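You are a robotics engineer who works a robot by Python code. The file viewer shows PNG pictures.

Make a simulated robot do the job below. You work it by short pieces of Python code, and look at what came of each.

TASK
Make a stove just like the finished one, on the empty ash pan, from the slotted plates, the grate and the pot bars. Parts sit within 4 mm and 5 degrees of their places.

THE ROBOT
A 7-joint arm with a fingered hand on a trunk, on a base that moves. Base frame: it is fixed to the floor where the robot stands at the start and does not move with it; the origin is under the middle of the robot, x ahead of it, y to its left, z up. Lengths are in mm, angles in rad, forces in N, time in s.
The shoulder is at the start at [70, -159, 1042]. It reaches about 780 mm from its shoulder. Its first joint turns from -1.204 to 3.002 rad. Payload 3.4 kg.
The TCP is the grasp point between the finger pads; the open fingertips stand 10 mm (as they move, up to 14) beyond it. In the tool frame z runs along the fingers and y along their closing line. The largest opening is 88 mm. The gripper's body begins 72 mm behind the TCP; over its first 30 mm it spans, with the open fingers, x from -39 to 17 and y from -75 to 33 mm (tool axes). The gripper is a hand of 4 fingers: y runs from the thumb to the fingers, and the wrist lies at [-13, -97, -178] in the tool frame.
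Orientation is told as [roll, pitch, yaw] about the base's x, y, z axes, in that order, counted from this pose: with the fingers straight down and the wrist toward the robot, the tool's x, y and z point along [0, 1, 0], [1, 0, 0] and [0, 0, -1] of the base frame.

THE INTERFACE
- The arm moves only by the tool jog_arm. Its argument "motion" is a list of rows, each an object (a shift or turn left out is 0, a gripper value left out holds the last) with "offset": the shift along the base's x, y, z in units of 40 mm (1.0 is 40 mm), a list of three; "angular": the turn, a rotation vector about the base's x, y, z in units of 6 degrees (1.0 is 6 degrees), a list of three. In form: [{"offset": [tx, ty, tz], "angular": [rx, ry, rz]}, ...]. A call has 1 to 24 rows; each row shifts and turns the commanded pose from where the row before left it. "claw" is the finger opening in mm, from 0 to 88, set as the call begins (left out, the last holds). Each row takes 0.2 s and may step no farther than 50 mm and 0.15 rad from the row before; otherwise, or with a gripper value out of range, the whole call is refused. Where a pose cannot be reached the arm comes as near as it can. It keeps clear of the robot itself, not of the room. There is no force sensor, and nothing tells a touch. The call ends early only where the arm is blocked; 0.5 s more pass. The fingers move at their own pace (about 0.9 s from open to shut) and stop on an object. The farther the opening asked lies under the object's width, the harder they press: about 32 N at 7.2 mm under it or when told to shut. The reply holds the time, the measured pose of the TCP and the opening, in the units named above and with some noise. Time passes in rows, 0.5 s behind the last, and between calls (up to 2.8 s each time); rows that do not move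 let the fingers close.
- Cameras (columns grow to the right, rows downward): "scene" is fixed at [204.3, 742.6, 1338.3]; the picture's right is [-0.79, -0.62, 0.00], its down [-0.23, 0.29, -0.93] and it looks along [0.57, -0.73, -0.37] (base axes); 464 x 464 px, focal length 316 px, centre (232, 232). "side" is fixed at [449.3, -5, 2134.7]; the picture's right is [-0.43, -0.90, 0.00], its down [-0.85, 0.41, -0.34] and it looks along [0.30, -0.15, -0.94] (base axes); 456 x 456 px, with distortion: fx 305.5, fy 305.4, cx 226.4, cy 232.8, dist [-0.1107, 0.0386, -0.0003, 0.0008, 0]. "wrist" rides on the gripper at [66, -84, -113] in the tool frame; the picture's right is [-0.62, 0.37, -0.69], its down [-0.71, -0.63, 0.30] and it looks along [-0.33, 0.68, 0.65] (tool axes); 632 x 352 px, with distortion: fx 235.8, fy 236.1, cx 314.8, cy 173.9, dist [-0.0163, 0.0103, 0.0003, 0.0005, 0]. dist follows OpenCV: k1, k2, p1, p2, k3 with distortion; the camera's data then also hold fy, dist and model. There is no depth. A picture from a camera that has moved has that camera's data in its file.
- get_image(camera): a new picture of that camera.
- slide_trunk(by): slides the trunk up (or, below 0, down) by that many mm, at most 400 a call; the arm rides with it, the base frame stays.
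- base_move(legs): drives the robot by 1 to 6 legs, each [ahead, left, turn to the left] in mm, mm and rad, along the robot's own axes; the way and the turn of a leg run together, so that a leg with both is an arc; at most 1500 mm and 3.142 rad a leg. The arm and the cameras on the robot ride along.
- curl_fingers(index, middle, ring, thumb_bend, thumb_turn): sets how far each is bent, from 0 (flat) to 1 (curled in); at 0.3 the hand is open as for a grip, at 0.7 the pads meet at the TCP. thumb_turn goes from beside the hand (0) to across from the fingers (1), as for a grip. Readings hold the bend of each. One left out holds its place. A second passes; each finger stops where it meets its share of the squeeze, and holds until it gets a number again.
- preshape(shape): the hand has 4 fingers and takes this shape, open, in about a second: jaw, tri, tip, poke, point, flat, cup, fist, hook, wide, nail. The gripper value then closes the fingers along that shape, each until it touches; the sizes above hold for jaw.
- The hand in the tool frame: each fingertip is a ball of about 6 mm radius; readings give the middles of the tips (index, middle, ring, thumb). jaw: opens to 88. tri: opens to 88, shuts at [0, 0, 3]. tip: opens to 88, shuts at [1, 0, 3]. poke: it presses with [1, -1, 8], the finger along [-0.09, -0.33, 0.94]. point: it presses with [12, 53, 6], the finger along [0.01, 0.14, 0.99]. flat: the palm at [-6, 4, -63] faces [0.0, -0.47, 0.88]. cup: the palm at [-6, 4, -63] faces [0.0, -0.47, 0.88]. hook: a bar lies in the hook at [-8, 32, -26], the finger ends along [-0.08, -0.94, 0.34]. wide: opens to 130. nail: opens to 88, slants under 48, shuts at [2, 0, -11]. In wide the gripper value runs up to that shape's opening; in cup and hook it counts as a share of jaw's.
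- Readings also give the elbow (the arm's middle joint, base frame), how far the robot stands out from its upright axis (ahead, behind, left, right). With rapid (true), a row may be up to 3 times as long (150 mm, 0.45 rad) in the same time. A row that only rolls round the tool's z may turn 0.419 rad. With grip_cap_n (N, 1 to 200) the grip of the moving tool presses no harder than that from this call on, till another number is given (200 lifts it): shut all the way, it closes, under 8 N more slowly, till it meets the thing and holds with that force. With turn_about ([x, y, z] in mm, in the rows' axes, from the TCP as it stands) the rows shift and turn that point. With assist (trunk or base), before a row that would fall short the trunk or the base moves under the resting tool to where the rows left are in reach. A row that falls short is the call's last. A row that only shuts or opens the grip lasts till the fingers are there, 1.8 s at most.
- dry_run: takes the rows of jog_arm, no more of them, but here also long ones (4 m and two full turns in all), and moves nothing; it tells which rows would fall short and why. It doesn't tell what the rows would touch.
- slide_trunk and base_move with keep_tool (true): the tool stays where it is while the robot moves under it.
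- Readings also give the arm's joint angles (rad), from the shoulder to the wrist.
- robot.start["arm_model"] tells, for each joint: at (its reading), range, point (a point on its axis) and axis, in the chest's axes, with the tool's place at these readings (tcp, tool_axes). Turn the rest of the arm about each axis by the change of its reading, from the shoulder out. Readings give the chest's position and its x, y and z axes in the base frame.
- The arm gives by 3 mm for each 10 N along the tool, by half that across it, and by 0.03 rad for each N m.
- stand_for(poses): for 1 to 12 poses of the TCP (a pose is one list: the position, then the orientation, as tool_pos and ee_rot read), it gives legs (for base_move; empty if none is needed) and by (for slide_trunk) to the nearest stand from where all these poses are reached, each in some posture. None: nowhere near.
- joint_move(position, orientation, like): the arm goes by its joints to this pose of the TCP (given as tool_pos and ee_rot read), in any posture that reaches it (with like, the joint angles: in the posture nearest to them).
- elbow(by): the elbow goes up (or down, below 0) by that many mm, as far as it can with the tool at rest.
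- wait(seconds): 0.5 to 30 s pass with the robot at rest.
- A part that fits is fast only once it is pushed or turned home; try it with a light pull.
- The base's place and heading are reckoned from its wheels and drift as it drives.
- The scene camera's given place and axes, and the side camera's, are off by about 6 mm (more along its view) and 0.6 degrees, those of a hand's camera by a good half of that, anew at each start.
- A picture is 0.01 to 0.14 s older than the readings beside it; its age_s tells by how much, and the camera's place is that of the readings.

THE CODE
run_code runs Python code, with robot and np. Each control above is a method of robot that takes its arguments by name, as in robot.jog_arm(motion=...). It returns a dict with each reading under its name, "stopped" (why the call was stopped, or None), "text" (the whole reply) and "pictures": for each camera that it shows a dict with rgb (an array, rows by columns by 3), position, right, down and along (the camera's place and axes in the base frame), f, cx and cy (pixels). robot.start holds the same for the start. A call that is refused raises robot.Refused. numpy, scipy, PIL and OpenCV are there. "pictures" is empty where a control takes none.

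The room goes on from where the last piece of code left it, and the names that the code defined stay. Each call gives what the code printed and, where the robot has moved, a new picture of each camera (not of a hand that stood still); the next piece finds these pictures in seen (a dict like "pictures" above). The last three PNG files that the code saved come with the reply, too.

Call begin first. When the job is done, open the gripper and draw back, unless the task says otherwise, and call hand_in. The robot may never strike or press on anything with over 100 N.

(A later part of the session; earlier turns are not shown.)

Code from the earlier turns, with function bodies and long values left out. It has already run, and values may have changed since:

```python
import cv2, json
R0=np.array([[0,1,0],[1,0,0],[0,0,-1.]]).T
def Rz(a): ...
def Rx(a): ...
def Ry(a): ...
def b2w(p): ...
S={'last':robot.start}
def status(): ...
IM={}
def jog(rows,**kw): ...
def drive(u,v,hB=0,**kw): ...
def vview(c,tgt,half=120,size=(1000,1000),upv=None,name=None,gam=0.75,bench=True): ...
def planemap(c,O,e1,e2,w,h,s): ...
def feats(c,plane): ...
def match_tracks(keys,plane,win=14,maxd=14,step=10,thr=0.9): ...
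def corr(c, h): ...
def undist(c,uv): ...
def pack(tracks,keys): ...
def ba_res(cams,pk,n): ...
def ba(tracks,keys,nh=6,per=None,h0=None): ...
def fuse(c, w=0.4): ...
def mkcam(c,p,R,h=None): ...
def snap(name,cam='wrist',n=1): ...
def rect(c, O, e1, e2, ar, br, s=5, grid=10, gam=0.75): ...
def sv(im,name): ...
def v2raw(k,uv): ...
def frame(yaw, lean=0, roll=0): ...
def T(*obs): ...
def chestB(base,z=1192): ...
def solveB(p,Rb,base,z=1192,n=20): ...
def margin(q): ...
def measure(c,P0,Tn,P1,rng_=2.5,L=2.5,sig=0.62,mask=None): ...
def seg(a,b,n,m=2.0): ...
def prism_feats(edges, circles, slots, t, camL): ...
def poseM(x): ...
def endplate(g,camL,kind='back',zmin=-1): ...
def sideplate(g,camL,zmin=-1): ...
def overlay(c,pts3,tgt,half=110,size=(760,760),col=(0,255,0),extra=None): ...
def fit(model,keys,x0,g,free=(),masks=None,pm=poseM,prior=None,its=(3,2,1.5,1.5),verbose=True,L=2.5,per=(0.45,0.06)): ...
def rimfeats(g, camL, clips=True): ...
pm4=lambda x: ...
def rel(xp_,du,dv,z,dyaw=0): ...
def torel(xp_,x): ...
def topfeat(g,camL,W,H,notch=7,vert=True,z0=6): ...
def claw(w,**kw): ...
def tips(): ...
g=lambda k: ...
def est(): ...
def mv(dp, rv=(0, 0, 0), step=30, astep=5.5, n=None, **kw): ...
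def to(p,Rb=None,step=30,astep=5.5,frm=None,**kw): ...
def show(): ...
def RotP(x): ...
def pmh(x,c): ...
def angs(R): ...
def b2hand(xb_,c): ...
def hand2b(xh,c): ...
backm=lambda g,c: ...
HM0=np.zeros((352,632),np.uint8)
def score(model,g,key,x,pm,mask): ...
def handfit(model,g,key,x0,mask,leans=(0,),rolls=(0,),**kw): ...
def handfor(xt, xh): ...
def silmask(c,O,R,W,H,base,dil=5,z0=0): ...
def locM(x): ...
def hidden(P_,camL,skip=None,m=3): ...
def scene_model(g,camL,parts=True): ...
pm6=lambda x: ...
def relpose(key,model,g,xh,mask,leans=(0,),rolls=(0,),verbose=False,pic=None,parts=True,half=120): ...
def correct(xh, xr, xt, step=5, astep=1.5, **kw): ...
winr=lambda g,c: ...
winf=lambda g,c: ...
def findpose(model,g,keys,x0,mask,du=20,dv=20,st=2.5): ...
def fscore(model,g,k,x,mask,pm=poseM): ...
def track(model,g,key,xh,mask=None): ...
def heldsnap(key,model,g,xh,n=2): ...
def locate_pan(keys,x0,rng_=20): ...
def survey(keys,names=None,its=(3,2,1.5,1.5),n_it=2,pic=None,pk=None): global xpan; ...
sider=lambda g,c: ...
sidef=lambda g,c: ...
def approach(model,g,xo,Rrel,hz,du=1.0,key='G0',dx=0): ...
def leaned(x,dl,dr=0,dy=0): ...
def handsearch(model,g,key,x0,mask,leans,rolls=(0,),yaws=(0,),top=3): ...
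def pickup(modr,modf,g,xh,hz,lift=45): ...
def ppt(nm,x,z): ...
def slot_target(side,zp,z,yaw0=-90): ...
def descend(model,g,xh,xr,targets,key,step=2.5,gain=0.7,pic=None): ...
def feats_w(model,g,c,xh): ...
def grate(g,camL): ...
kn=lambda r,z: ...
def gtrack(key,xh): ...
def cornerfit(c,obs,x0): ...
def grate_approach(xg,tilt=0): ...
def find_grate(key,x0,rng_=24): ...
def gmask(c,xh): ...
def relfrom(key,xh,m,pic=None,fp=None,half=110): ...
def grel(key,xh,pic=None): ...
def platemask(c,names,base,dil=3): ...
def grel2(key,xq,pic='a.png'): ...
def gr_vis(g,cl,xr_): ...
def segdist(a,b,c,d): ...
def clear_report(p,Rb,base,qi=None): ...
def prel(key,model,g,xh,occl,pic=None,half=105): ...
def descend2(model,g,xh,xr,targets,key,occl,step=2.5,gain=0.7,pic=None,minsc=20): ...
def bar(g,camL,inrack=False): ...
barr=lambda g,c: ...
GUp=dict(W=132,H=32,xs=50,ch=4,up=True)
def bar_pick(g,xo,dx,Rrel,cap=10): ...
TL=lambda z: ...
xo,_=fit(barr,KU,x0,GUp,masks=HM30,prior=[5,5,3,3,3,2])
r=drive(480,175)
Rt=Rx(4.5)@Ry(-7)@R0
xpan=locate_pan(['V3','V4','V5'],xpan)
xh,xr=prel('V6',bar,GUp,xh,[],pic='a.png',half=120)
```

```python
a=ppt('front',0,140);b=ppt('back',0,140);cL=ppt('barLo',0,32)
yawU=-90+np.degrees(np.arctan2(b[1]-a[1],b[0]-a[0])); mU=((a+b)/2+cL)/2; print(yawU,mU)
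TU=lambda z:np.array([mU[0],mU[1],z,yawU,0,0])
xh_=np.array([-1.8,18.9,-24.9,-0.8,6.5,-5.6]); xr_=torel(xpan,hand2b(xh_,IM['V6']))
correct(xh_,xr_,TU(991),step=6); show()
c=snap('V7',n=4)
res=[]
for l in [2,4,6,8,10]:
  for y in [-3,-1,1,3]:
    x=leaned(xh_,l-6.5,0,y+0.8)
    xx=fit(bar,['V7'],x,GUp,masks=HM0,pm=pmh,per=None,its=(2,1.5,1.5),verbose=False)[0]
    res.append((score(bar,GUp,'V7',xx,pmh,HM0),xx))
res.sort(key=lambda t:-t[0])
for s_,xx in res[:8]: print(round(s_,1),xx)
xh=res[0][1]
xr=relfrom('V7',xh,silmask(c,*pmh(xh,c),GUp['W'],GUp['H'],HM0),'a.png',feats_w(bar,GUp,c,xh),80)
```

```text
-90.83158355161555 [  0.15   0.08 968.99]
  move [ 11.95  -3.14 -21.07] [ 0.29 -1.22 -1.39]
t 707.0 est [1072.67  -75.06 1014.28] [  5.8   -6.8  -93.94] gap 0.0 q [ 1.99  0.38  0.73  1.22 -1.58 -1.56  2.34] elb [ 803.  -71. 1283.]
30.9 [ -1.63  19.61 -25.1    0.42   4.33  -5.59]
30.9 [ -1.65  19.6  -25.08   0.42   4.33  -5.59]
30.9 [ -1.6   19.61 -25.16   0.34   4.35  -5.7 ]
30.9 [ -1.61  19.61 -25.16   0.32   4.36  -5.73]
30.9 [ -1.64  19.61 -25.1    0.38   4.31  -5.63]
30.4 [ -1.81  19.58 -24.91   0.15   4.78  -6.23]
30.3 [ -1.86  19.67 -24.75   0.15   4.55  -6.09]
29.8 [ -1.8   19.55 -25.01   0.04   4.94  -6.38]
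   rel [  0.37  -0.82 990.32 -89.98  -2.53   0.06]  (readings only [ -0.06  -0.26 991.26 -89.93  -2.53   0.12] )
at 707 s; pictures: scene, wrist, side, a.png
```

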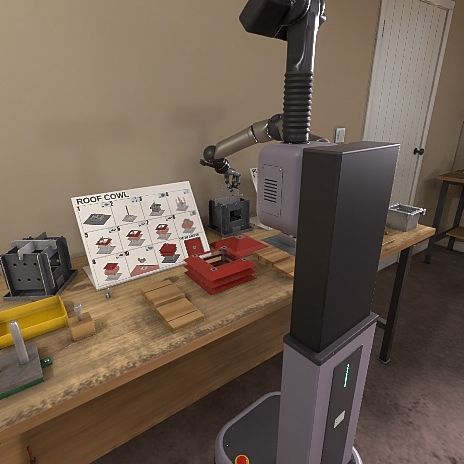

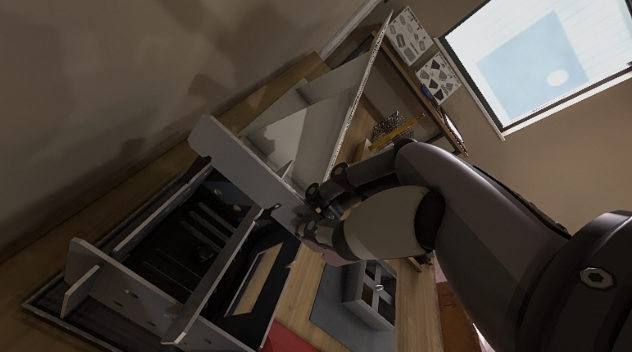

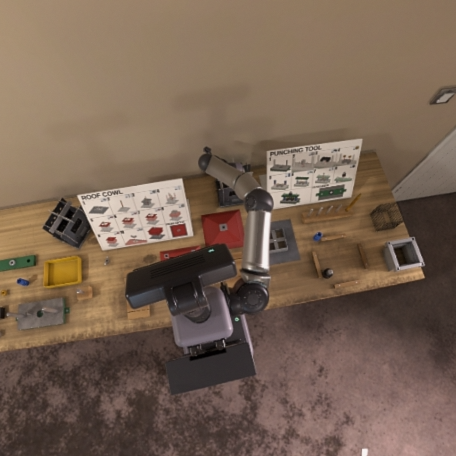

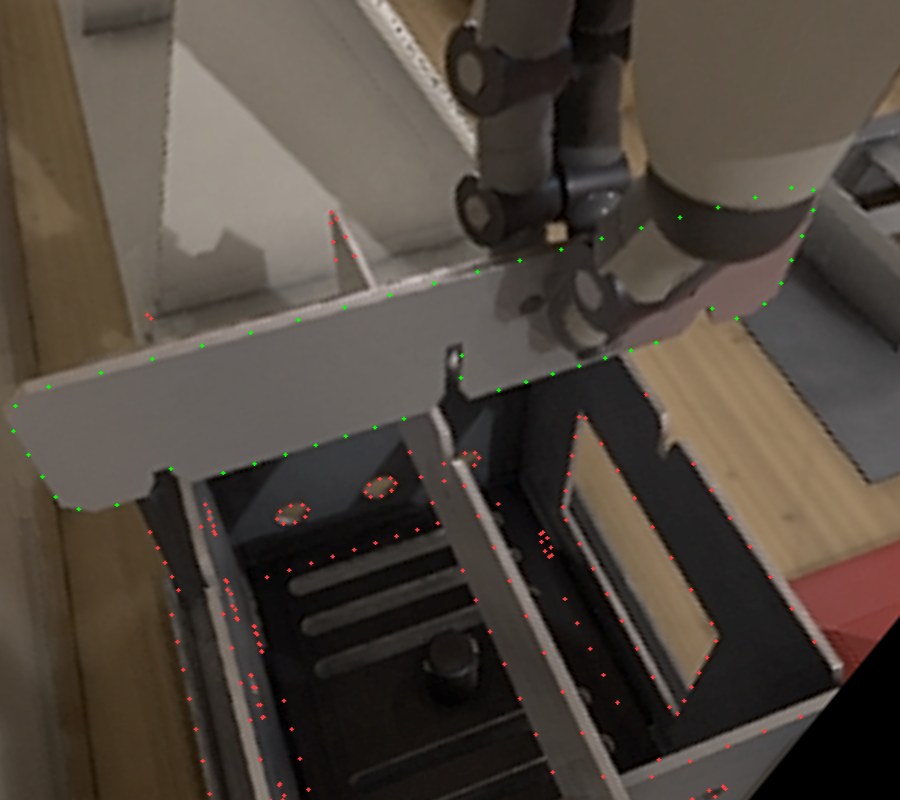

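```python
xh=np.array([-1.75,19.45,-25,0.1,5.2,-5.8]); xr=relfrom('V7',xh,silmask(c,*pmh(xh,c),GUp['W'],GUp['H'],HM0))
correct(xh,xr,TU(981),step=4)
xh,xr=prel('V8',bar,GUp,xh,[],pic='b.png',half=80)
xh,xr=descend2(bar,GUp,xh,xr,[TU(975),TU(969)],'V9',[],step=2.5,pic='a.png',minsc=15); show()
```

```text
rel [  0.21  -0.69 990.39 -90.2   -1.63  -0.11]  (readings only [ -0.22  -0.13 991.33 -90.15  -1.64  -0.05] )
  move [-0.08  0.36 -9.41] [ 1.62 -0.21 -0.63]
V8 hand [ -1.64  19.63 -25.11   0.33   4.27  -5.7 ] 31.3
   rel [  0.93   0.41 981.11 -90.71  -1.07   0.14]  (readings only [  2.04   0.43 981.67 -90.66  -0.98   0.19] )
  move [-0.53 -0.47 -6.06] [ 0.75  0.05 -0.08]
V9 hand [ -1.64  19.62 -25.09   0.29   4.2   -5.76] 28.2
   rel [  0.53   0.67 975.26 -90.75  -0.35  -0.05]  (readings only [  1.58   1.02 975.86 -90.74  -0.29   0.03] )
  move [-0.3  -0.47 -6.27] [ 0.24 -0.05 -0.06]
V9 hand [ -3.11  20.54 -24.52   3.55   7.44  -5.04] 28.7
   rel [  0.68   0.99 970.08 -87.22   2.55   0.42]  (readings only [  0.74   1.04 969.74 -87.21   2.56   0.45] )
CHECK
t 709.9 est [1072.5   -75.91  992.23] [  5.8   -4.49 -94.64] gap 0.0 q [ 1.96  0.39  0.72  1.22 -1.57 -1.51  2.37] elb [ 801.  -75. 1275.]
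at 710 s; pictures: scene, wrist, side, b.png, a.png
```

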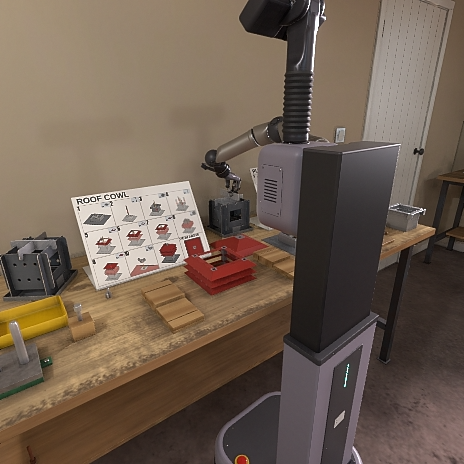

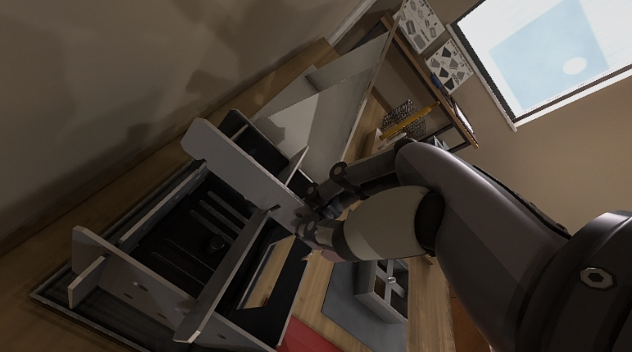

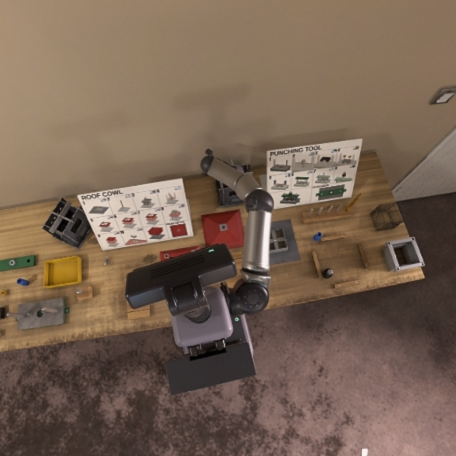

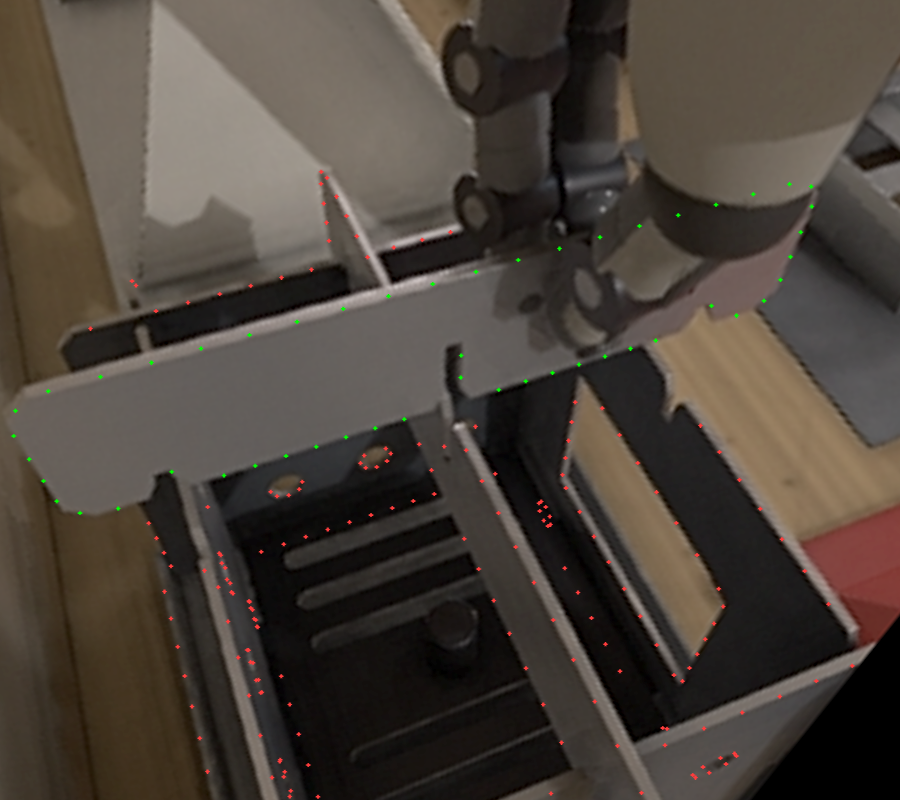

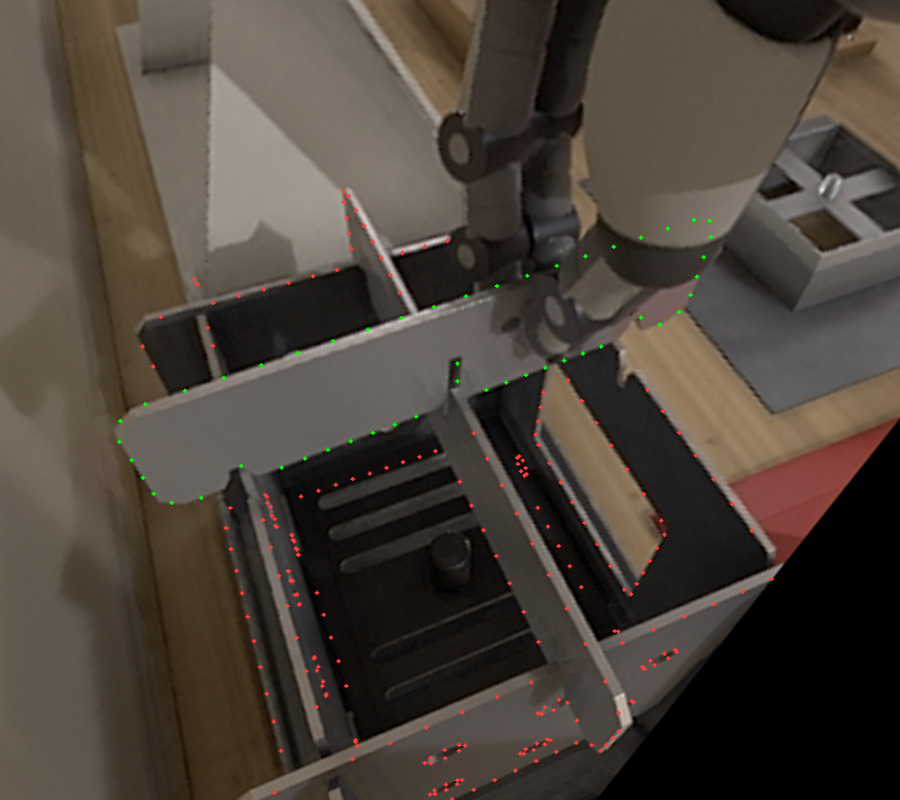

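```python
c=snap('V10',n=4)
def crop(k,x0=165,y0=95,w=210,h=190,s=4.5,g=1.6):
    im=IM[k]['rgb'][y0:y0+h,x0:x0+w].astype(float)*g
    return cv2.resize(np.clip(im,0,255).astype(np.uint8),None,fx=s,fy=s,interpolation=cv2.INTER_CUBIC)
sv(np.hstack([crop('V8'),crop('V10')]),'a.png')
res=[]
for l in [2,4,6,8]:
  for y in [-1,1,3,5]:
    x=leaned(np.array([-1.75,19.45,-25,0.1,5.2,-5.8]),l-5.2,0,y)
    xx=fit(bar,['V10'],x,GUp,masks=HM0,pm=pmh,per=None,its=(2,1.5,1.5),verbose=False)[0]
    res.append((score(bar,GUp,'V10',xx,pmh,HM0),xx))
res.sort(key=lambda t:-t[0])
for s_,xx in res: print(round(s_,1),xx)
tips()
```

```text
30.4 [ -3.08  20.37 -24.42   4.52   3.51  -4.02]
30.4 [ -3.06  20.37 -24.45   4.52   3.52  -4.03]
30.4 [ -3.09  20.38 -24.41   4.56   3.49  -3.95]
30.3 [ -3.05  20.36 -24.48   4.5    3.54  -4.08]
30.3 [ -3.07  20.38 -24.44   4.52   3.54  -4.02]
30.2 [ -3.05  20.36 -24.48   4.49   3.55  -4.09]
30.0 [ -3.56  20.45 -23.65   4.17   7.02  -4.22]
29.9 [ -3.53  20.48 -23.7    4.09   7.06  -4.32]
29.8 [ -3.57  20.46 -23.61   4.15   7.02  -4.26]
29.8 [ -3.54  20.47 -23.68   4.14   7.05  -4.24]
29.8 [ -3.54  20.46 -23.68   4.09   7.11  -4.33]
29.2 [ -2.32  20.3  -25.76   4.63  -0.31  -4.25]
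23.5 [ -5.75  22.21 -19.94   5.61   5.21  -2.19]
20.5 [-10.94  25.19 -11.01   4.1    2.2   -4.9 ]
18.6 [-14.45  27.44  -5.05   3.85  -0.06  -5.63]
13.5 [ -3.85  19.44 -25.46   4.57   7.68  -6.56]
tri gap 0.0 bend [0.71, 0.71, 1.0, 0.7, 1.0] tips [[9.8, 3.7, 2.3], [-7.1, 3.8, 2.9], [-22.0, -3.9, -55.1], [-0.5, -5.6, 2.7]]
at 710 s; pictures: a.png
```

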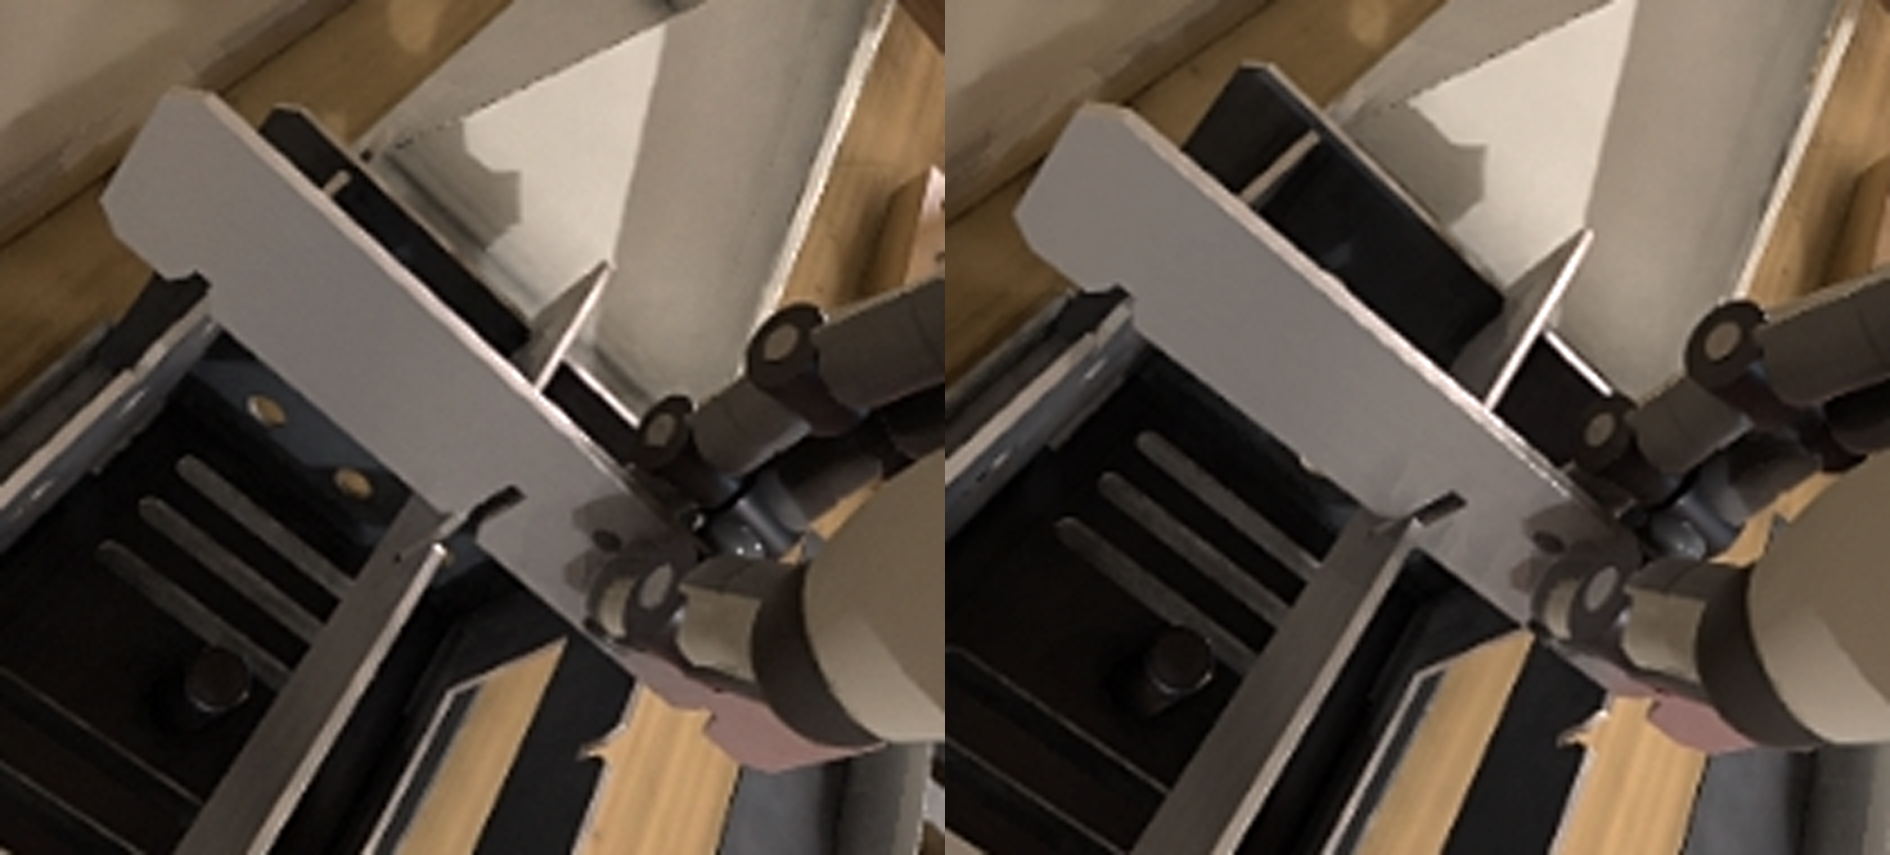

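```python
def prel2(key,xh,occl=(),pic=None):
    c=snap(key,n=2); m=platemask(c,occl,HM0) if occl else HM0; res=[]
    for y in [0,-3,3]:
        x=leaned(xh,5.3-xh[4],0,y)
        xx=fit(bar,[key],x,GUp,masks=m,pm=pmh,per=None,its=(3,2,1.5),prior=[1.5,1.5,.7,2,.25,1.5],verbose=False)[0]
        res.append((score(bar,GUp,key,xx,pmh,m),xx))
    res.sort(key=lambda t:-t[0]); s_,x=res[0]; S['sc']=s_; print(key,'hand',x,round(s_,1))
    return x,relfrom(key,x,silmask(c,*pmh(x,c),GUp['W'],GUp['H'],HM0),pic,feats_w(bar,GUp,c,x),80)
xh,xr=prel2('V11',np.array([-3.3,20.4,-24.1,4.3,5.3,-4.15]))
xt=TU(967);xt[:2]=[0.4,0.5];xt[4]=xr[4]*.5
correct(xh,xr,xt,step=2,astep=1.5)
xh,xr=prel2('V12',xh,pic='a.png'); tips(); show()
```

```text
V11 hand [ -2.99  20.27 -24.89   4.16   4.72  -4.82] 28.2
   rel [  0.43   0.84 969.68 -86.88  -0.22   0.59]  (readings only [  0.5    0.89 969.35 -86.87  -0.2    0.62] )
  move [ 0.28  1.17 -2.44] [ 0.13  0.59 -3.95]
V12 hand [ -2.47  20.39 -25.56   3.58   4.85  -5.48] 27.3
   rel [  0.41   0.55 966.06 -91.7    0.42  -0.73]  (readings only [ -0.02   1.56 967.03 -91.69   0.52  -0.77] )
tri gap 0.0 bend [0.71, 0.71, 1.0, 0.7, 1.0] tips [[9.8, 3.7, 2.3], [-7.1, 3.8, 2.9], [-22.0, -3.9, -55.1], [-0.5, -5.6, 2.7]]
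t 711.0 est [1072.33  -73.19  990.83] [  4.98  -4.   -98.83] gap 0.0 q [ 1.93  0.36  0.73  1.14 -1.52 -1.55  2.38] elb [ 806.  -67. 1267.]
at 711 s; pictures: scene, wrist, side, a.png
```

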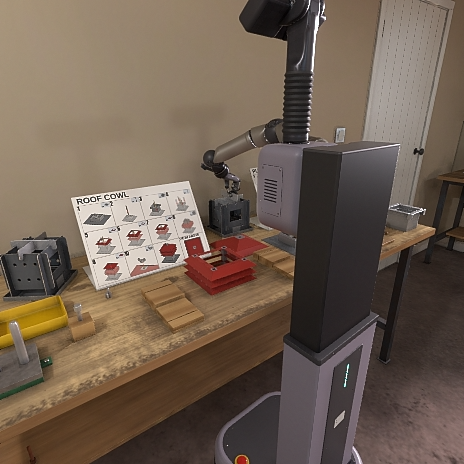

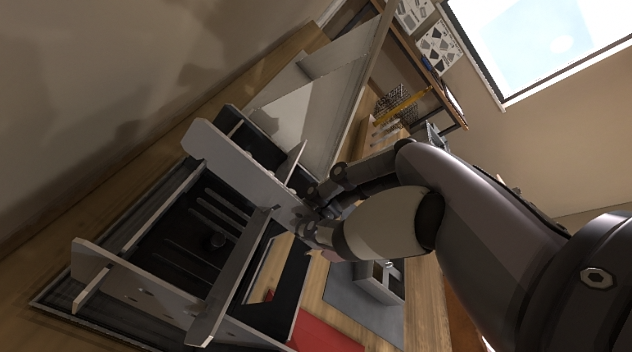

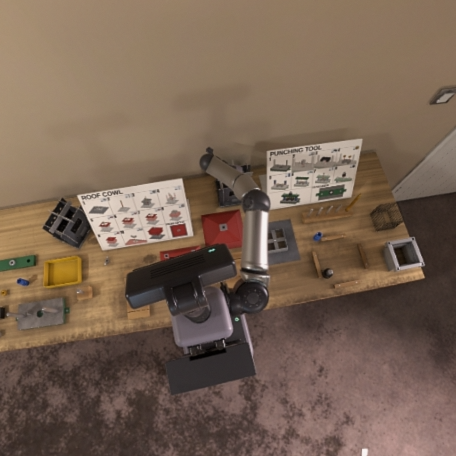

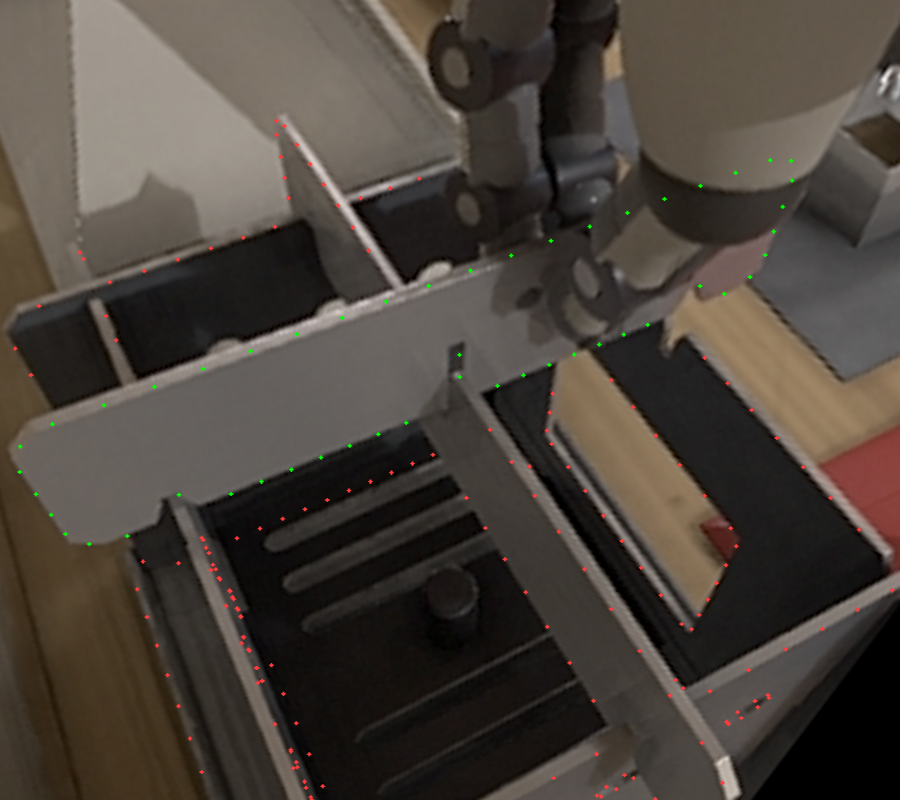

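```python
for z in [961,956,951]:
    xt=TU(z);xt[:2]=[0.3,0.3]; xg_=xr+0.7*(xt-xr); xg_[2]=z; xg_[4]=xr[4]
    correct(xh,xr,xg_,step=2.5); xh0=xh
    xh,xr=prel2('V13',xh,occl=['barLo'] if z<958 else (),pic='a.png')
    if abs(xr[2]-z)>2.5 or abs(xr[3]-yawU)>2.5 or abs(xr[5])>2.5 or S['sc']<12: print('CHECK');break
show()
```

```text
move [-0.32 -0.39 -5.26] [-0.04 -0.51  0.6 ]
V13 hand [ -2.3   20.74 -26.23   3.98   4.81  -5.93] 24.9
   rel [  1.07  -0.72 960.5  -90.84   0.12  -0.79]  (readings only [  2.16  -0.51 961.02 -90.84   0.11  -0.82] )
  move [-0.73  0.76 -4.72] [-0.04 -0.55  0.  ]
V13 hand [ -2.92  21.45 -24.85   5.72   5.79  -2.96] 25.4
   rel [  0.77   0.37 957.66 -88.99   1.4    2.66]  (readings only [  1.07   0.79 957.93 -88.93   1.23   2.77] )
CHECK
t 712.9 est [1071.84  -74.55  980.48] [  6.17  -3.93 -98.37] gap 0.0 q [ 1.9   0.39  0.75  1.17 -1.57 -1.54  2.41] elb [ 809.  -74. 1262.]
at 713 s; pictures: scene, wrist, side, a.png
```

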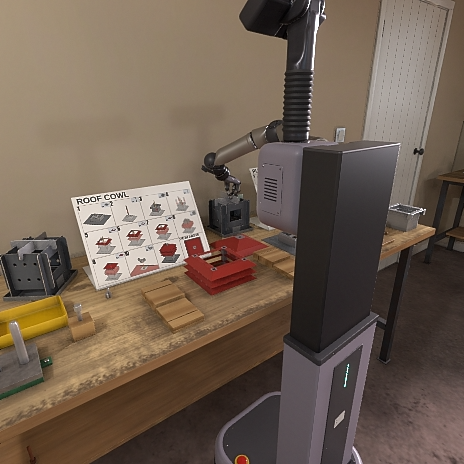

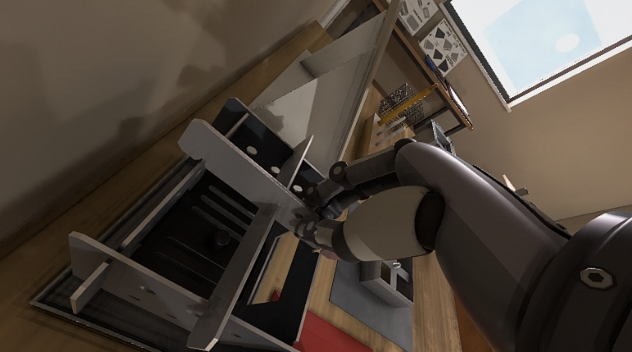

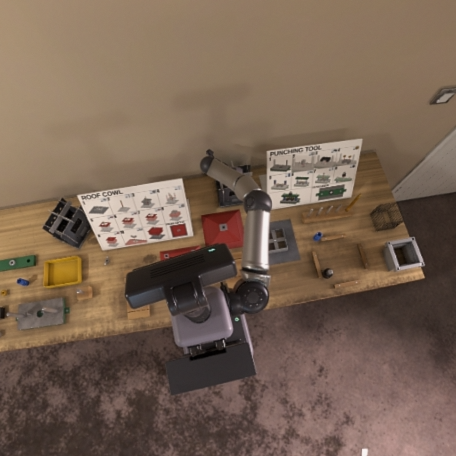

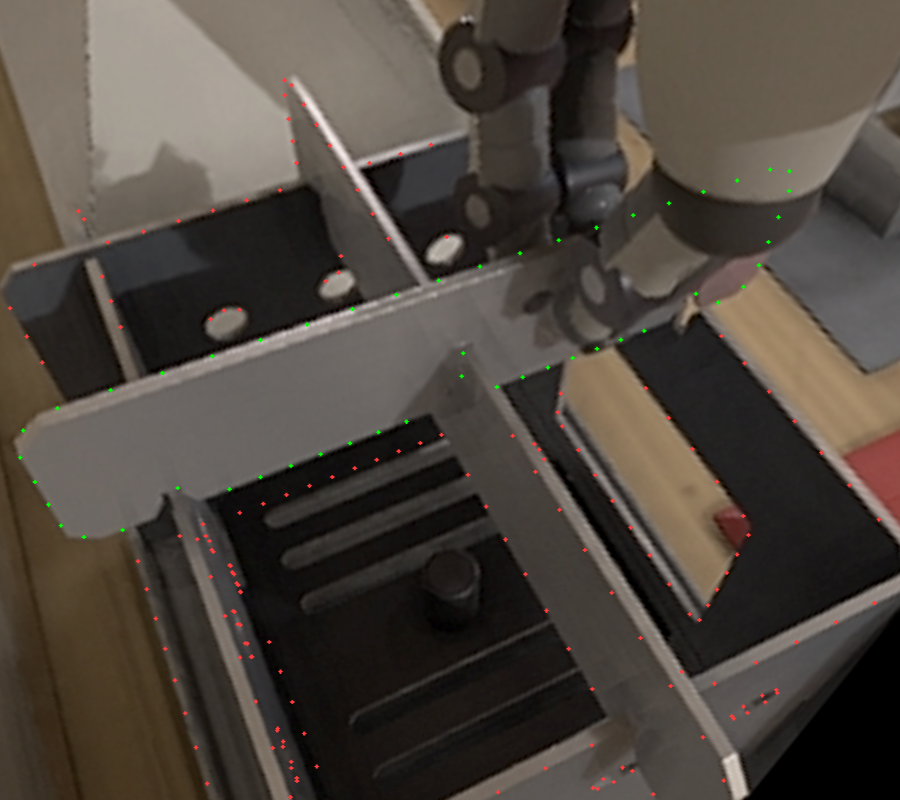

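```python
c=snap('V14',n=6)
Op,Rp=pm4(xpan)
def pw(p): return b2w(np.r_[rel(xpan,p[0],p[1],p[2])[:3]])
ims=[]
for p in [[50,0,962],[0,0,968],[-50,1,962]]:
    v=vview(c,pw(p),22,(600,700),bench=False); ims.append(np.clip(v['rgb']*1.7,0,255).astype(np.uint8))
sv(np.hstack(ims),'a.png')
xh,xr=prel2('V15',xh,occl=['barLo'])
```

```text
V15 hand [ -3.36  21.35 -23.95   5.99   5.64  -2.67] 24.9
   rel [  0.62   0.86 958.46 -88.72   1.21   2.91]  (readings only [  0.93   1.31 958.79 -88.67   1.06   3.04] )
at 713 s; pictures: a.png
```

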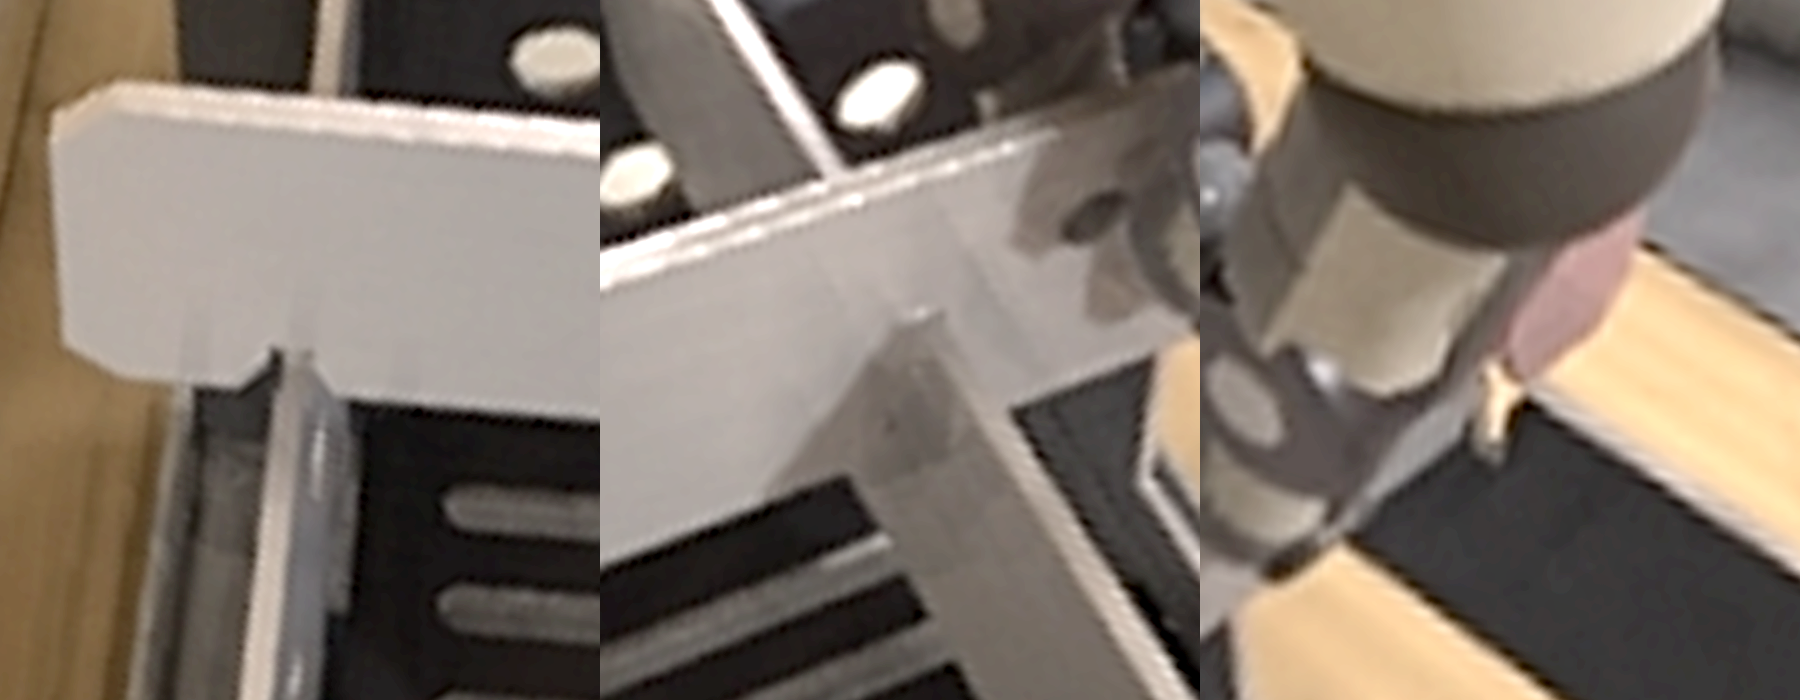

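```python
xt=TU(958.5);xt[:2]=[0.3,0.4];xt[4]=0.3
correct(xh,xr,xt,step=2,astep=1.5)
xh,xr=prel2('V16',xh,occl=['barLo'])
def wiggle(dz,r=0.7,n=8):
    an=np.linspace(0,2*np.pi,n-1);P_=np.vstack([[0,0,0],np.c_[r*np.cos(an),r*np.sin(an),np.zeros(n-1)],[0,0,0]]);P_[:,2]=np.linspace(0,dz,n+1)
    rows=[{'offset':[float(t) for t in b2w(d)/40]} for d in np.diff(P_,axis=0)]
    return jog(rows)
wiggle(-3.5)
xh,xr=prel2('V17',xh,occl=['barLo'],pic='a.png'); show()
```

```text
move [0.88 0.69 1.21] [-0.76  2.95 -2.08]
V16 hand [ -3.41  20.51 -23.72   4.62   5.5   -4.4 ] 24.6
   rel [ -0.46   1.21 958.37 -92.04   0.17  -1.53]  (readings only [ -1.47   2.47 959.33 -92.07   0.05  -1.5 ] )
V17 hand [ -3.1   21.06 -23.9    3.99   5.3   -5.12] 25.6
   rel [  0.35   0.37 954.9  -92.67  -0.09  -2.19]  (readings only [  0.42   1.12 955.75 -92.72  -0.17  -2.18] )
t 716.2 est [1072.9   -73.37  978.58] [   3.33   -5.24 -100.15] gap 0.0 q [ 1.86  0.33  0.75  1.05 -1.53 -1.59  2.36] elb [ 815.  -58. 1254.]
at 716 s; pictures: scene, wrist, side, a.png
```

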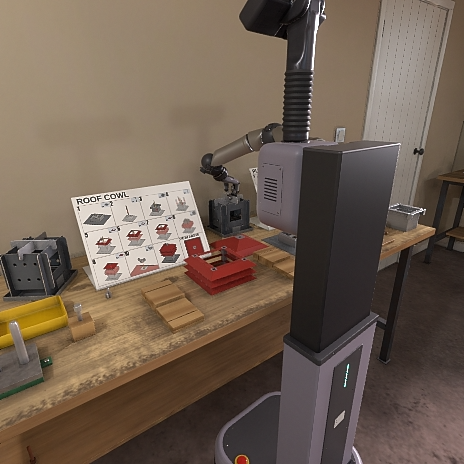

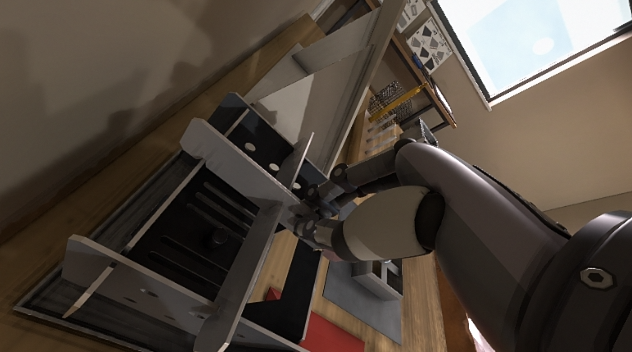

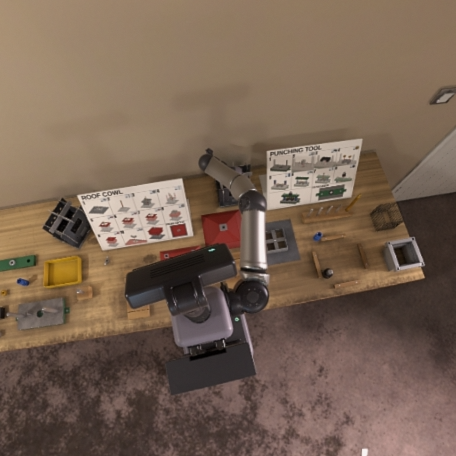

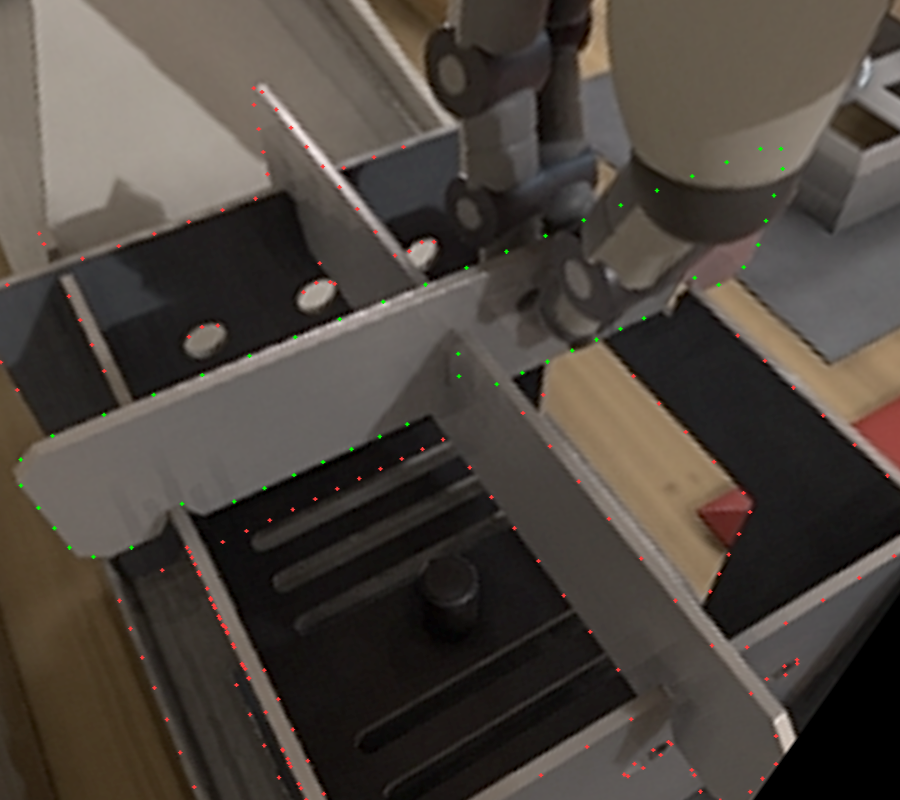

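```python
xt=TU(953.5);xt[:2]=[0.3,0.3];xt[4]=xr[4]; xg_=xr+0.75*(xt-xr)
correct(xh,xr,xg_,step=2,astep=1.5)
wiggle(-3,r=0.4,n=6)
xh,xr=prel2('V18',xh,occl=['barLo'],pic='a.png'); show()
```

```text
move [-0.75 -0.54 -1.7 ] [-0.15 -1.64  1.38]
V18 hand [ -3.21  20.84 -23.8    3.6    5.41  -6.54] 23.7
   rel [  0.18   0.69 950.29 -91.76   0.11  -2.23]  (readings only [  0.07   0.88 950.39 -91.71  -0.06  -2.14] )
t 718.8 est [1072.12  -74.22  972.58] [  4.76  -5.17 -98.89] gap 0.0 q [ 1.87  0.35  0.74  1.11 -1.55 -1.55  2.39] elb [ 812.  -64. 1258.]
at 719 s; pictures: scene, wrist, side, a.png
```

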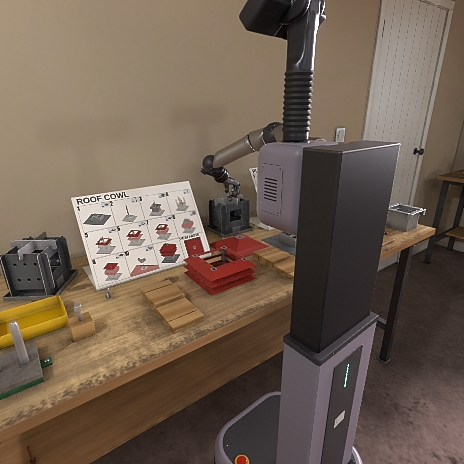

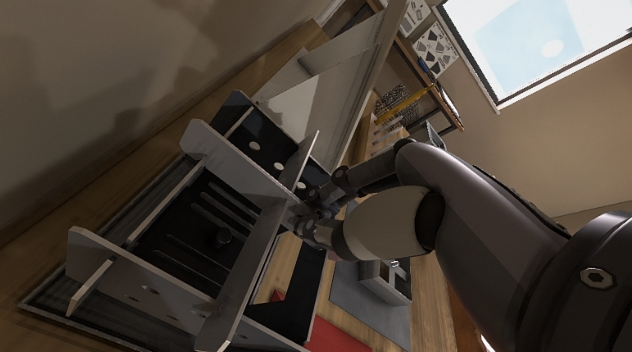

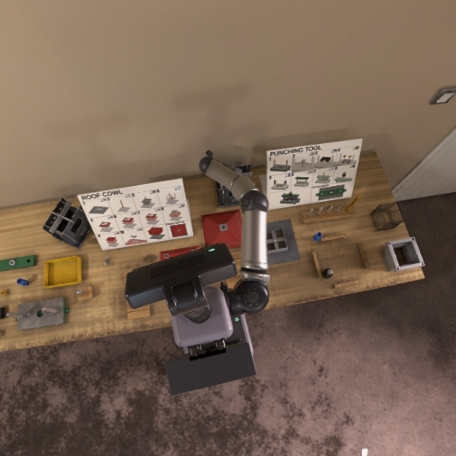

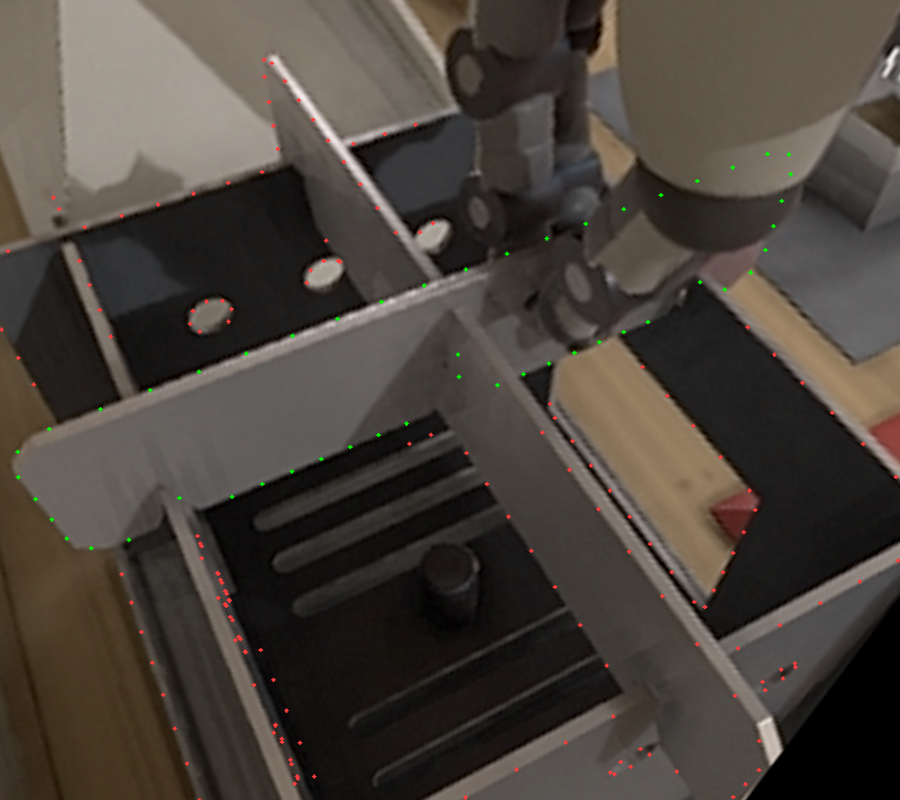

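```python
xt=TU(948.5);xt[:2]=[0.2,0.3];xt[4]=xr[4]; xg_=xr+0.6*(xt-xr)
correct(xh,xr,xg_,step=2,astep=1.5)
wiggle(-2.5,r=0.3,n=5)
xh,xr=prel2('V19',xh,occl=['barLo'],pic='b.png')
mv([0,0,-1.5]); xh,xr=prel2('V20',xh,occl=['barLo'],pic='a.png'); show()
```

```text
move [-0.54 -0.41 -1.61] [-0.11 -1.33  0.55]
V19 hand [ -3.42  22.75 -24.23   2.94   5.19  -7.56] 19.4
   rel [  0.35   0.29 947.3  -91.81   0.1   -1.54]  (readings only [  1.13   0.28 947.75 -91.69  -0.15  -1.61] )
V20 hand [ -2.72  22.1  -24.2    3.08   5.41  -6.98] 22.0
   rel [  0.35   0.12 946.44 -91.71   0.27  -1.  ]  (readings only [  0.31   0.85 946.24 -91.58   0.06  -1.05] )
t 721.8 est [1070.56  -73.82  968.05] [  6.23  -4.99 -98.38] gap 0.0 q [ 1.88  0.36  0.73  1.15 -1.57 -1.52  2.43] elb [ 810.  -66. 1257.]
at 722 s; pictures: scene, wrist, side, b.png, a.png
```

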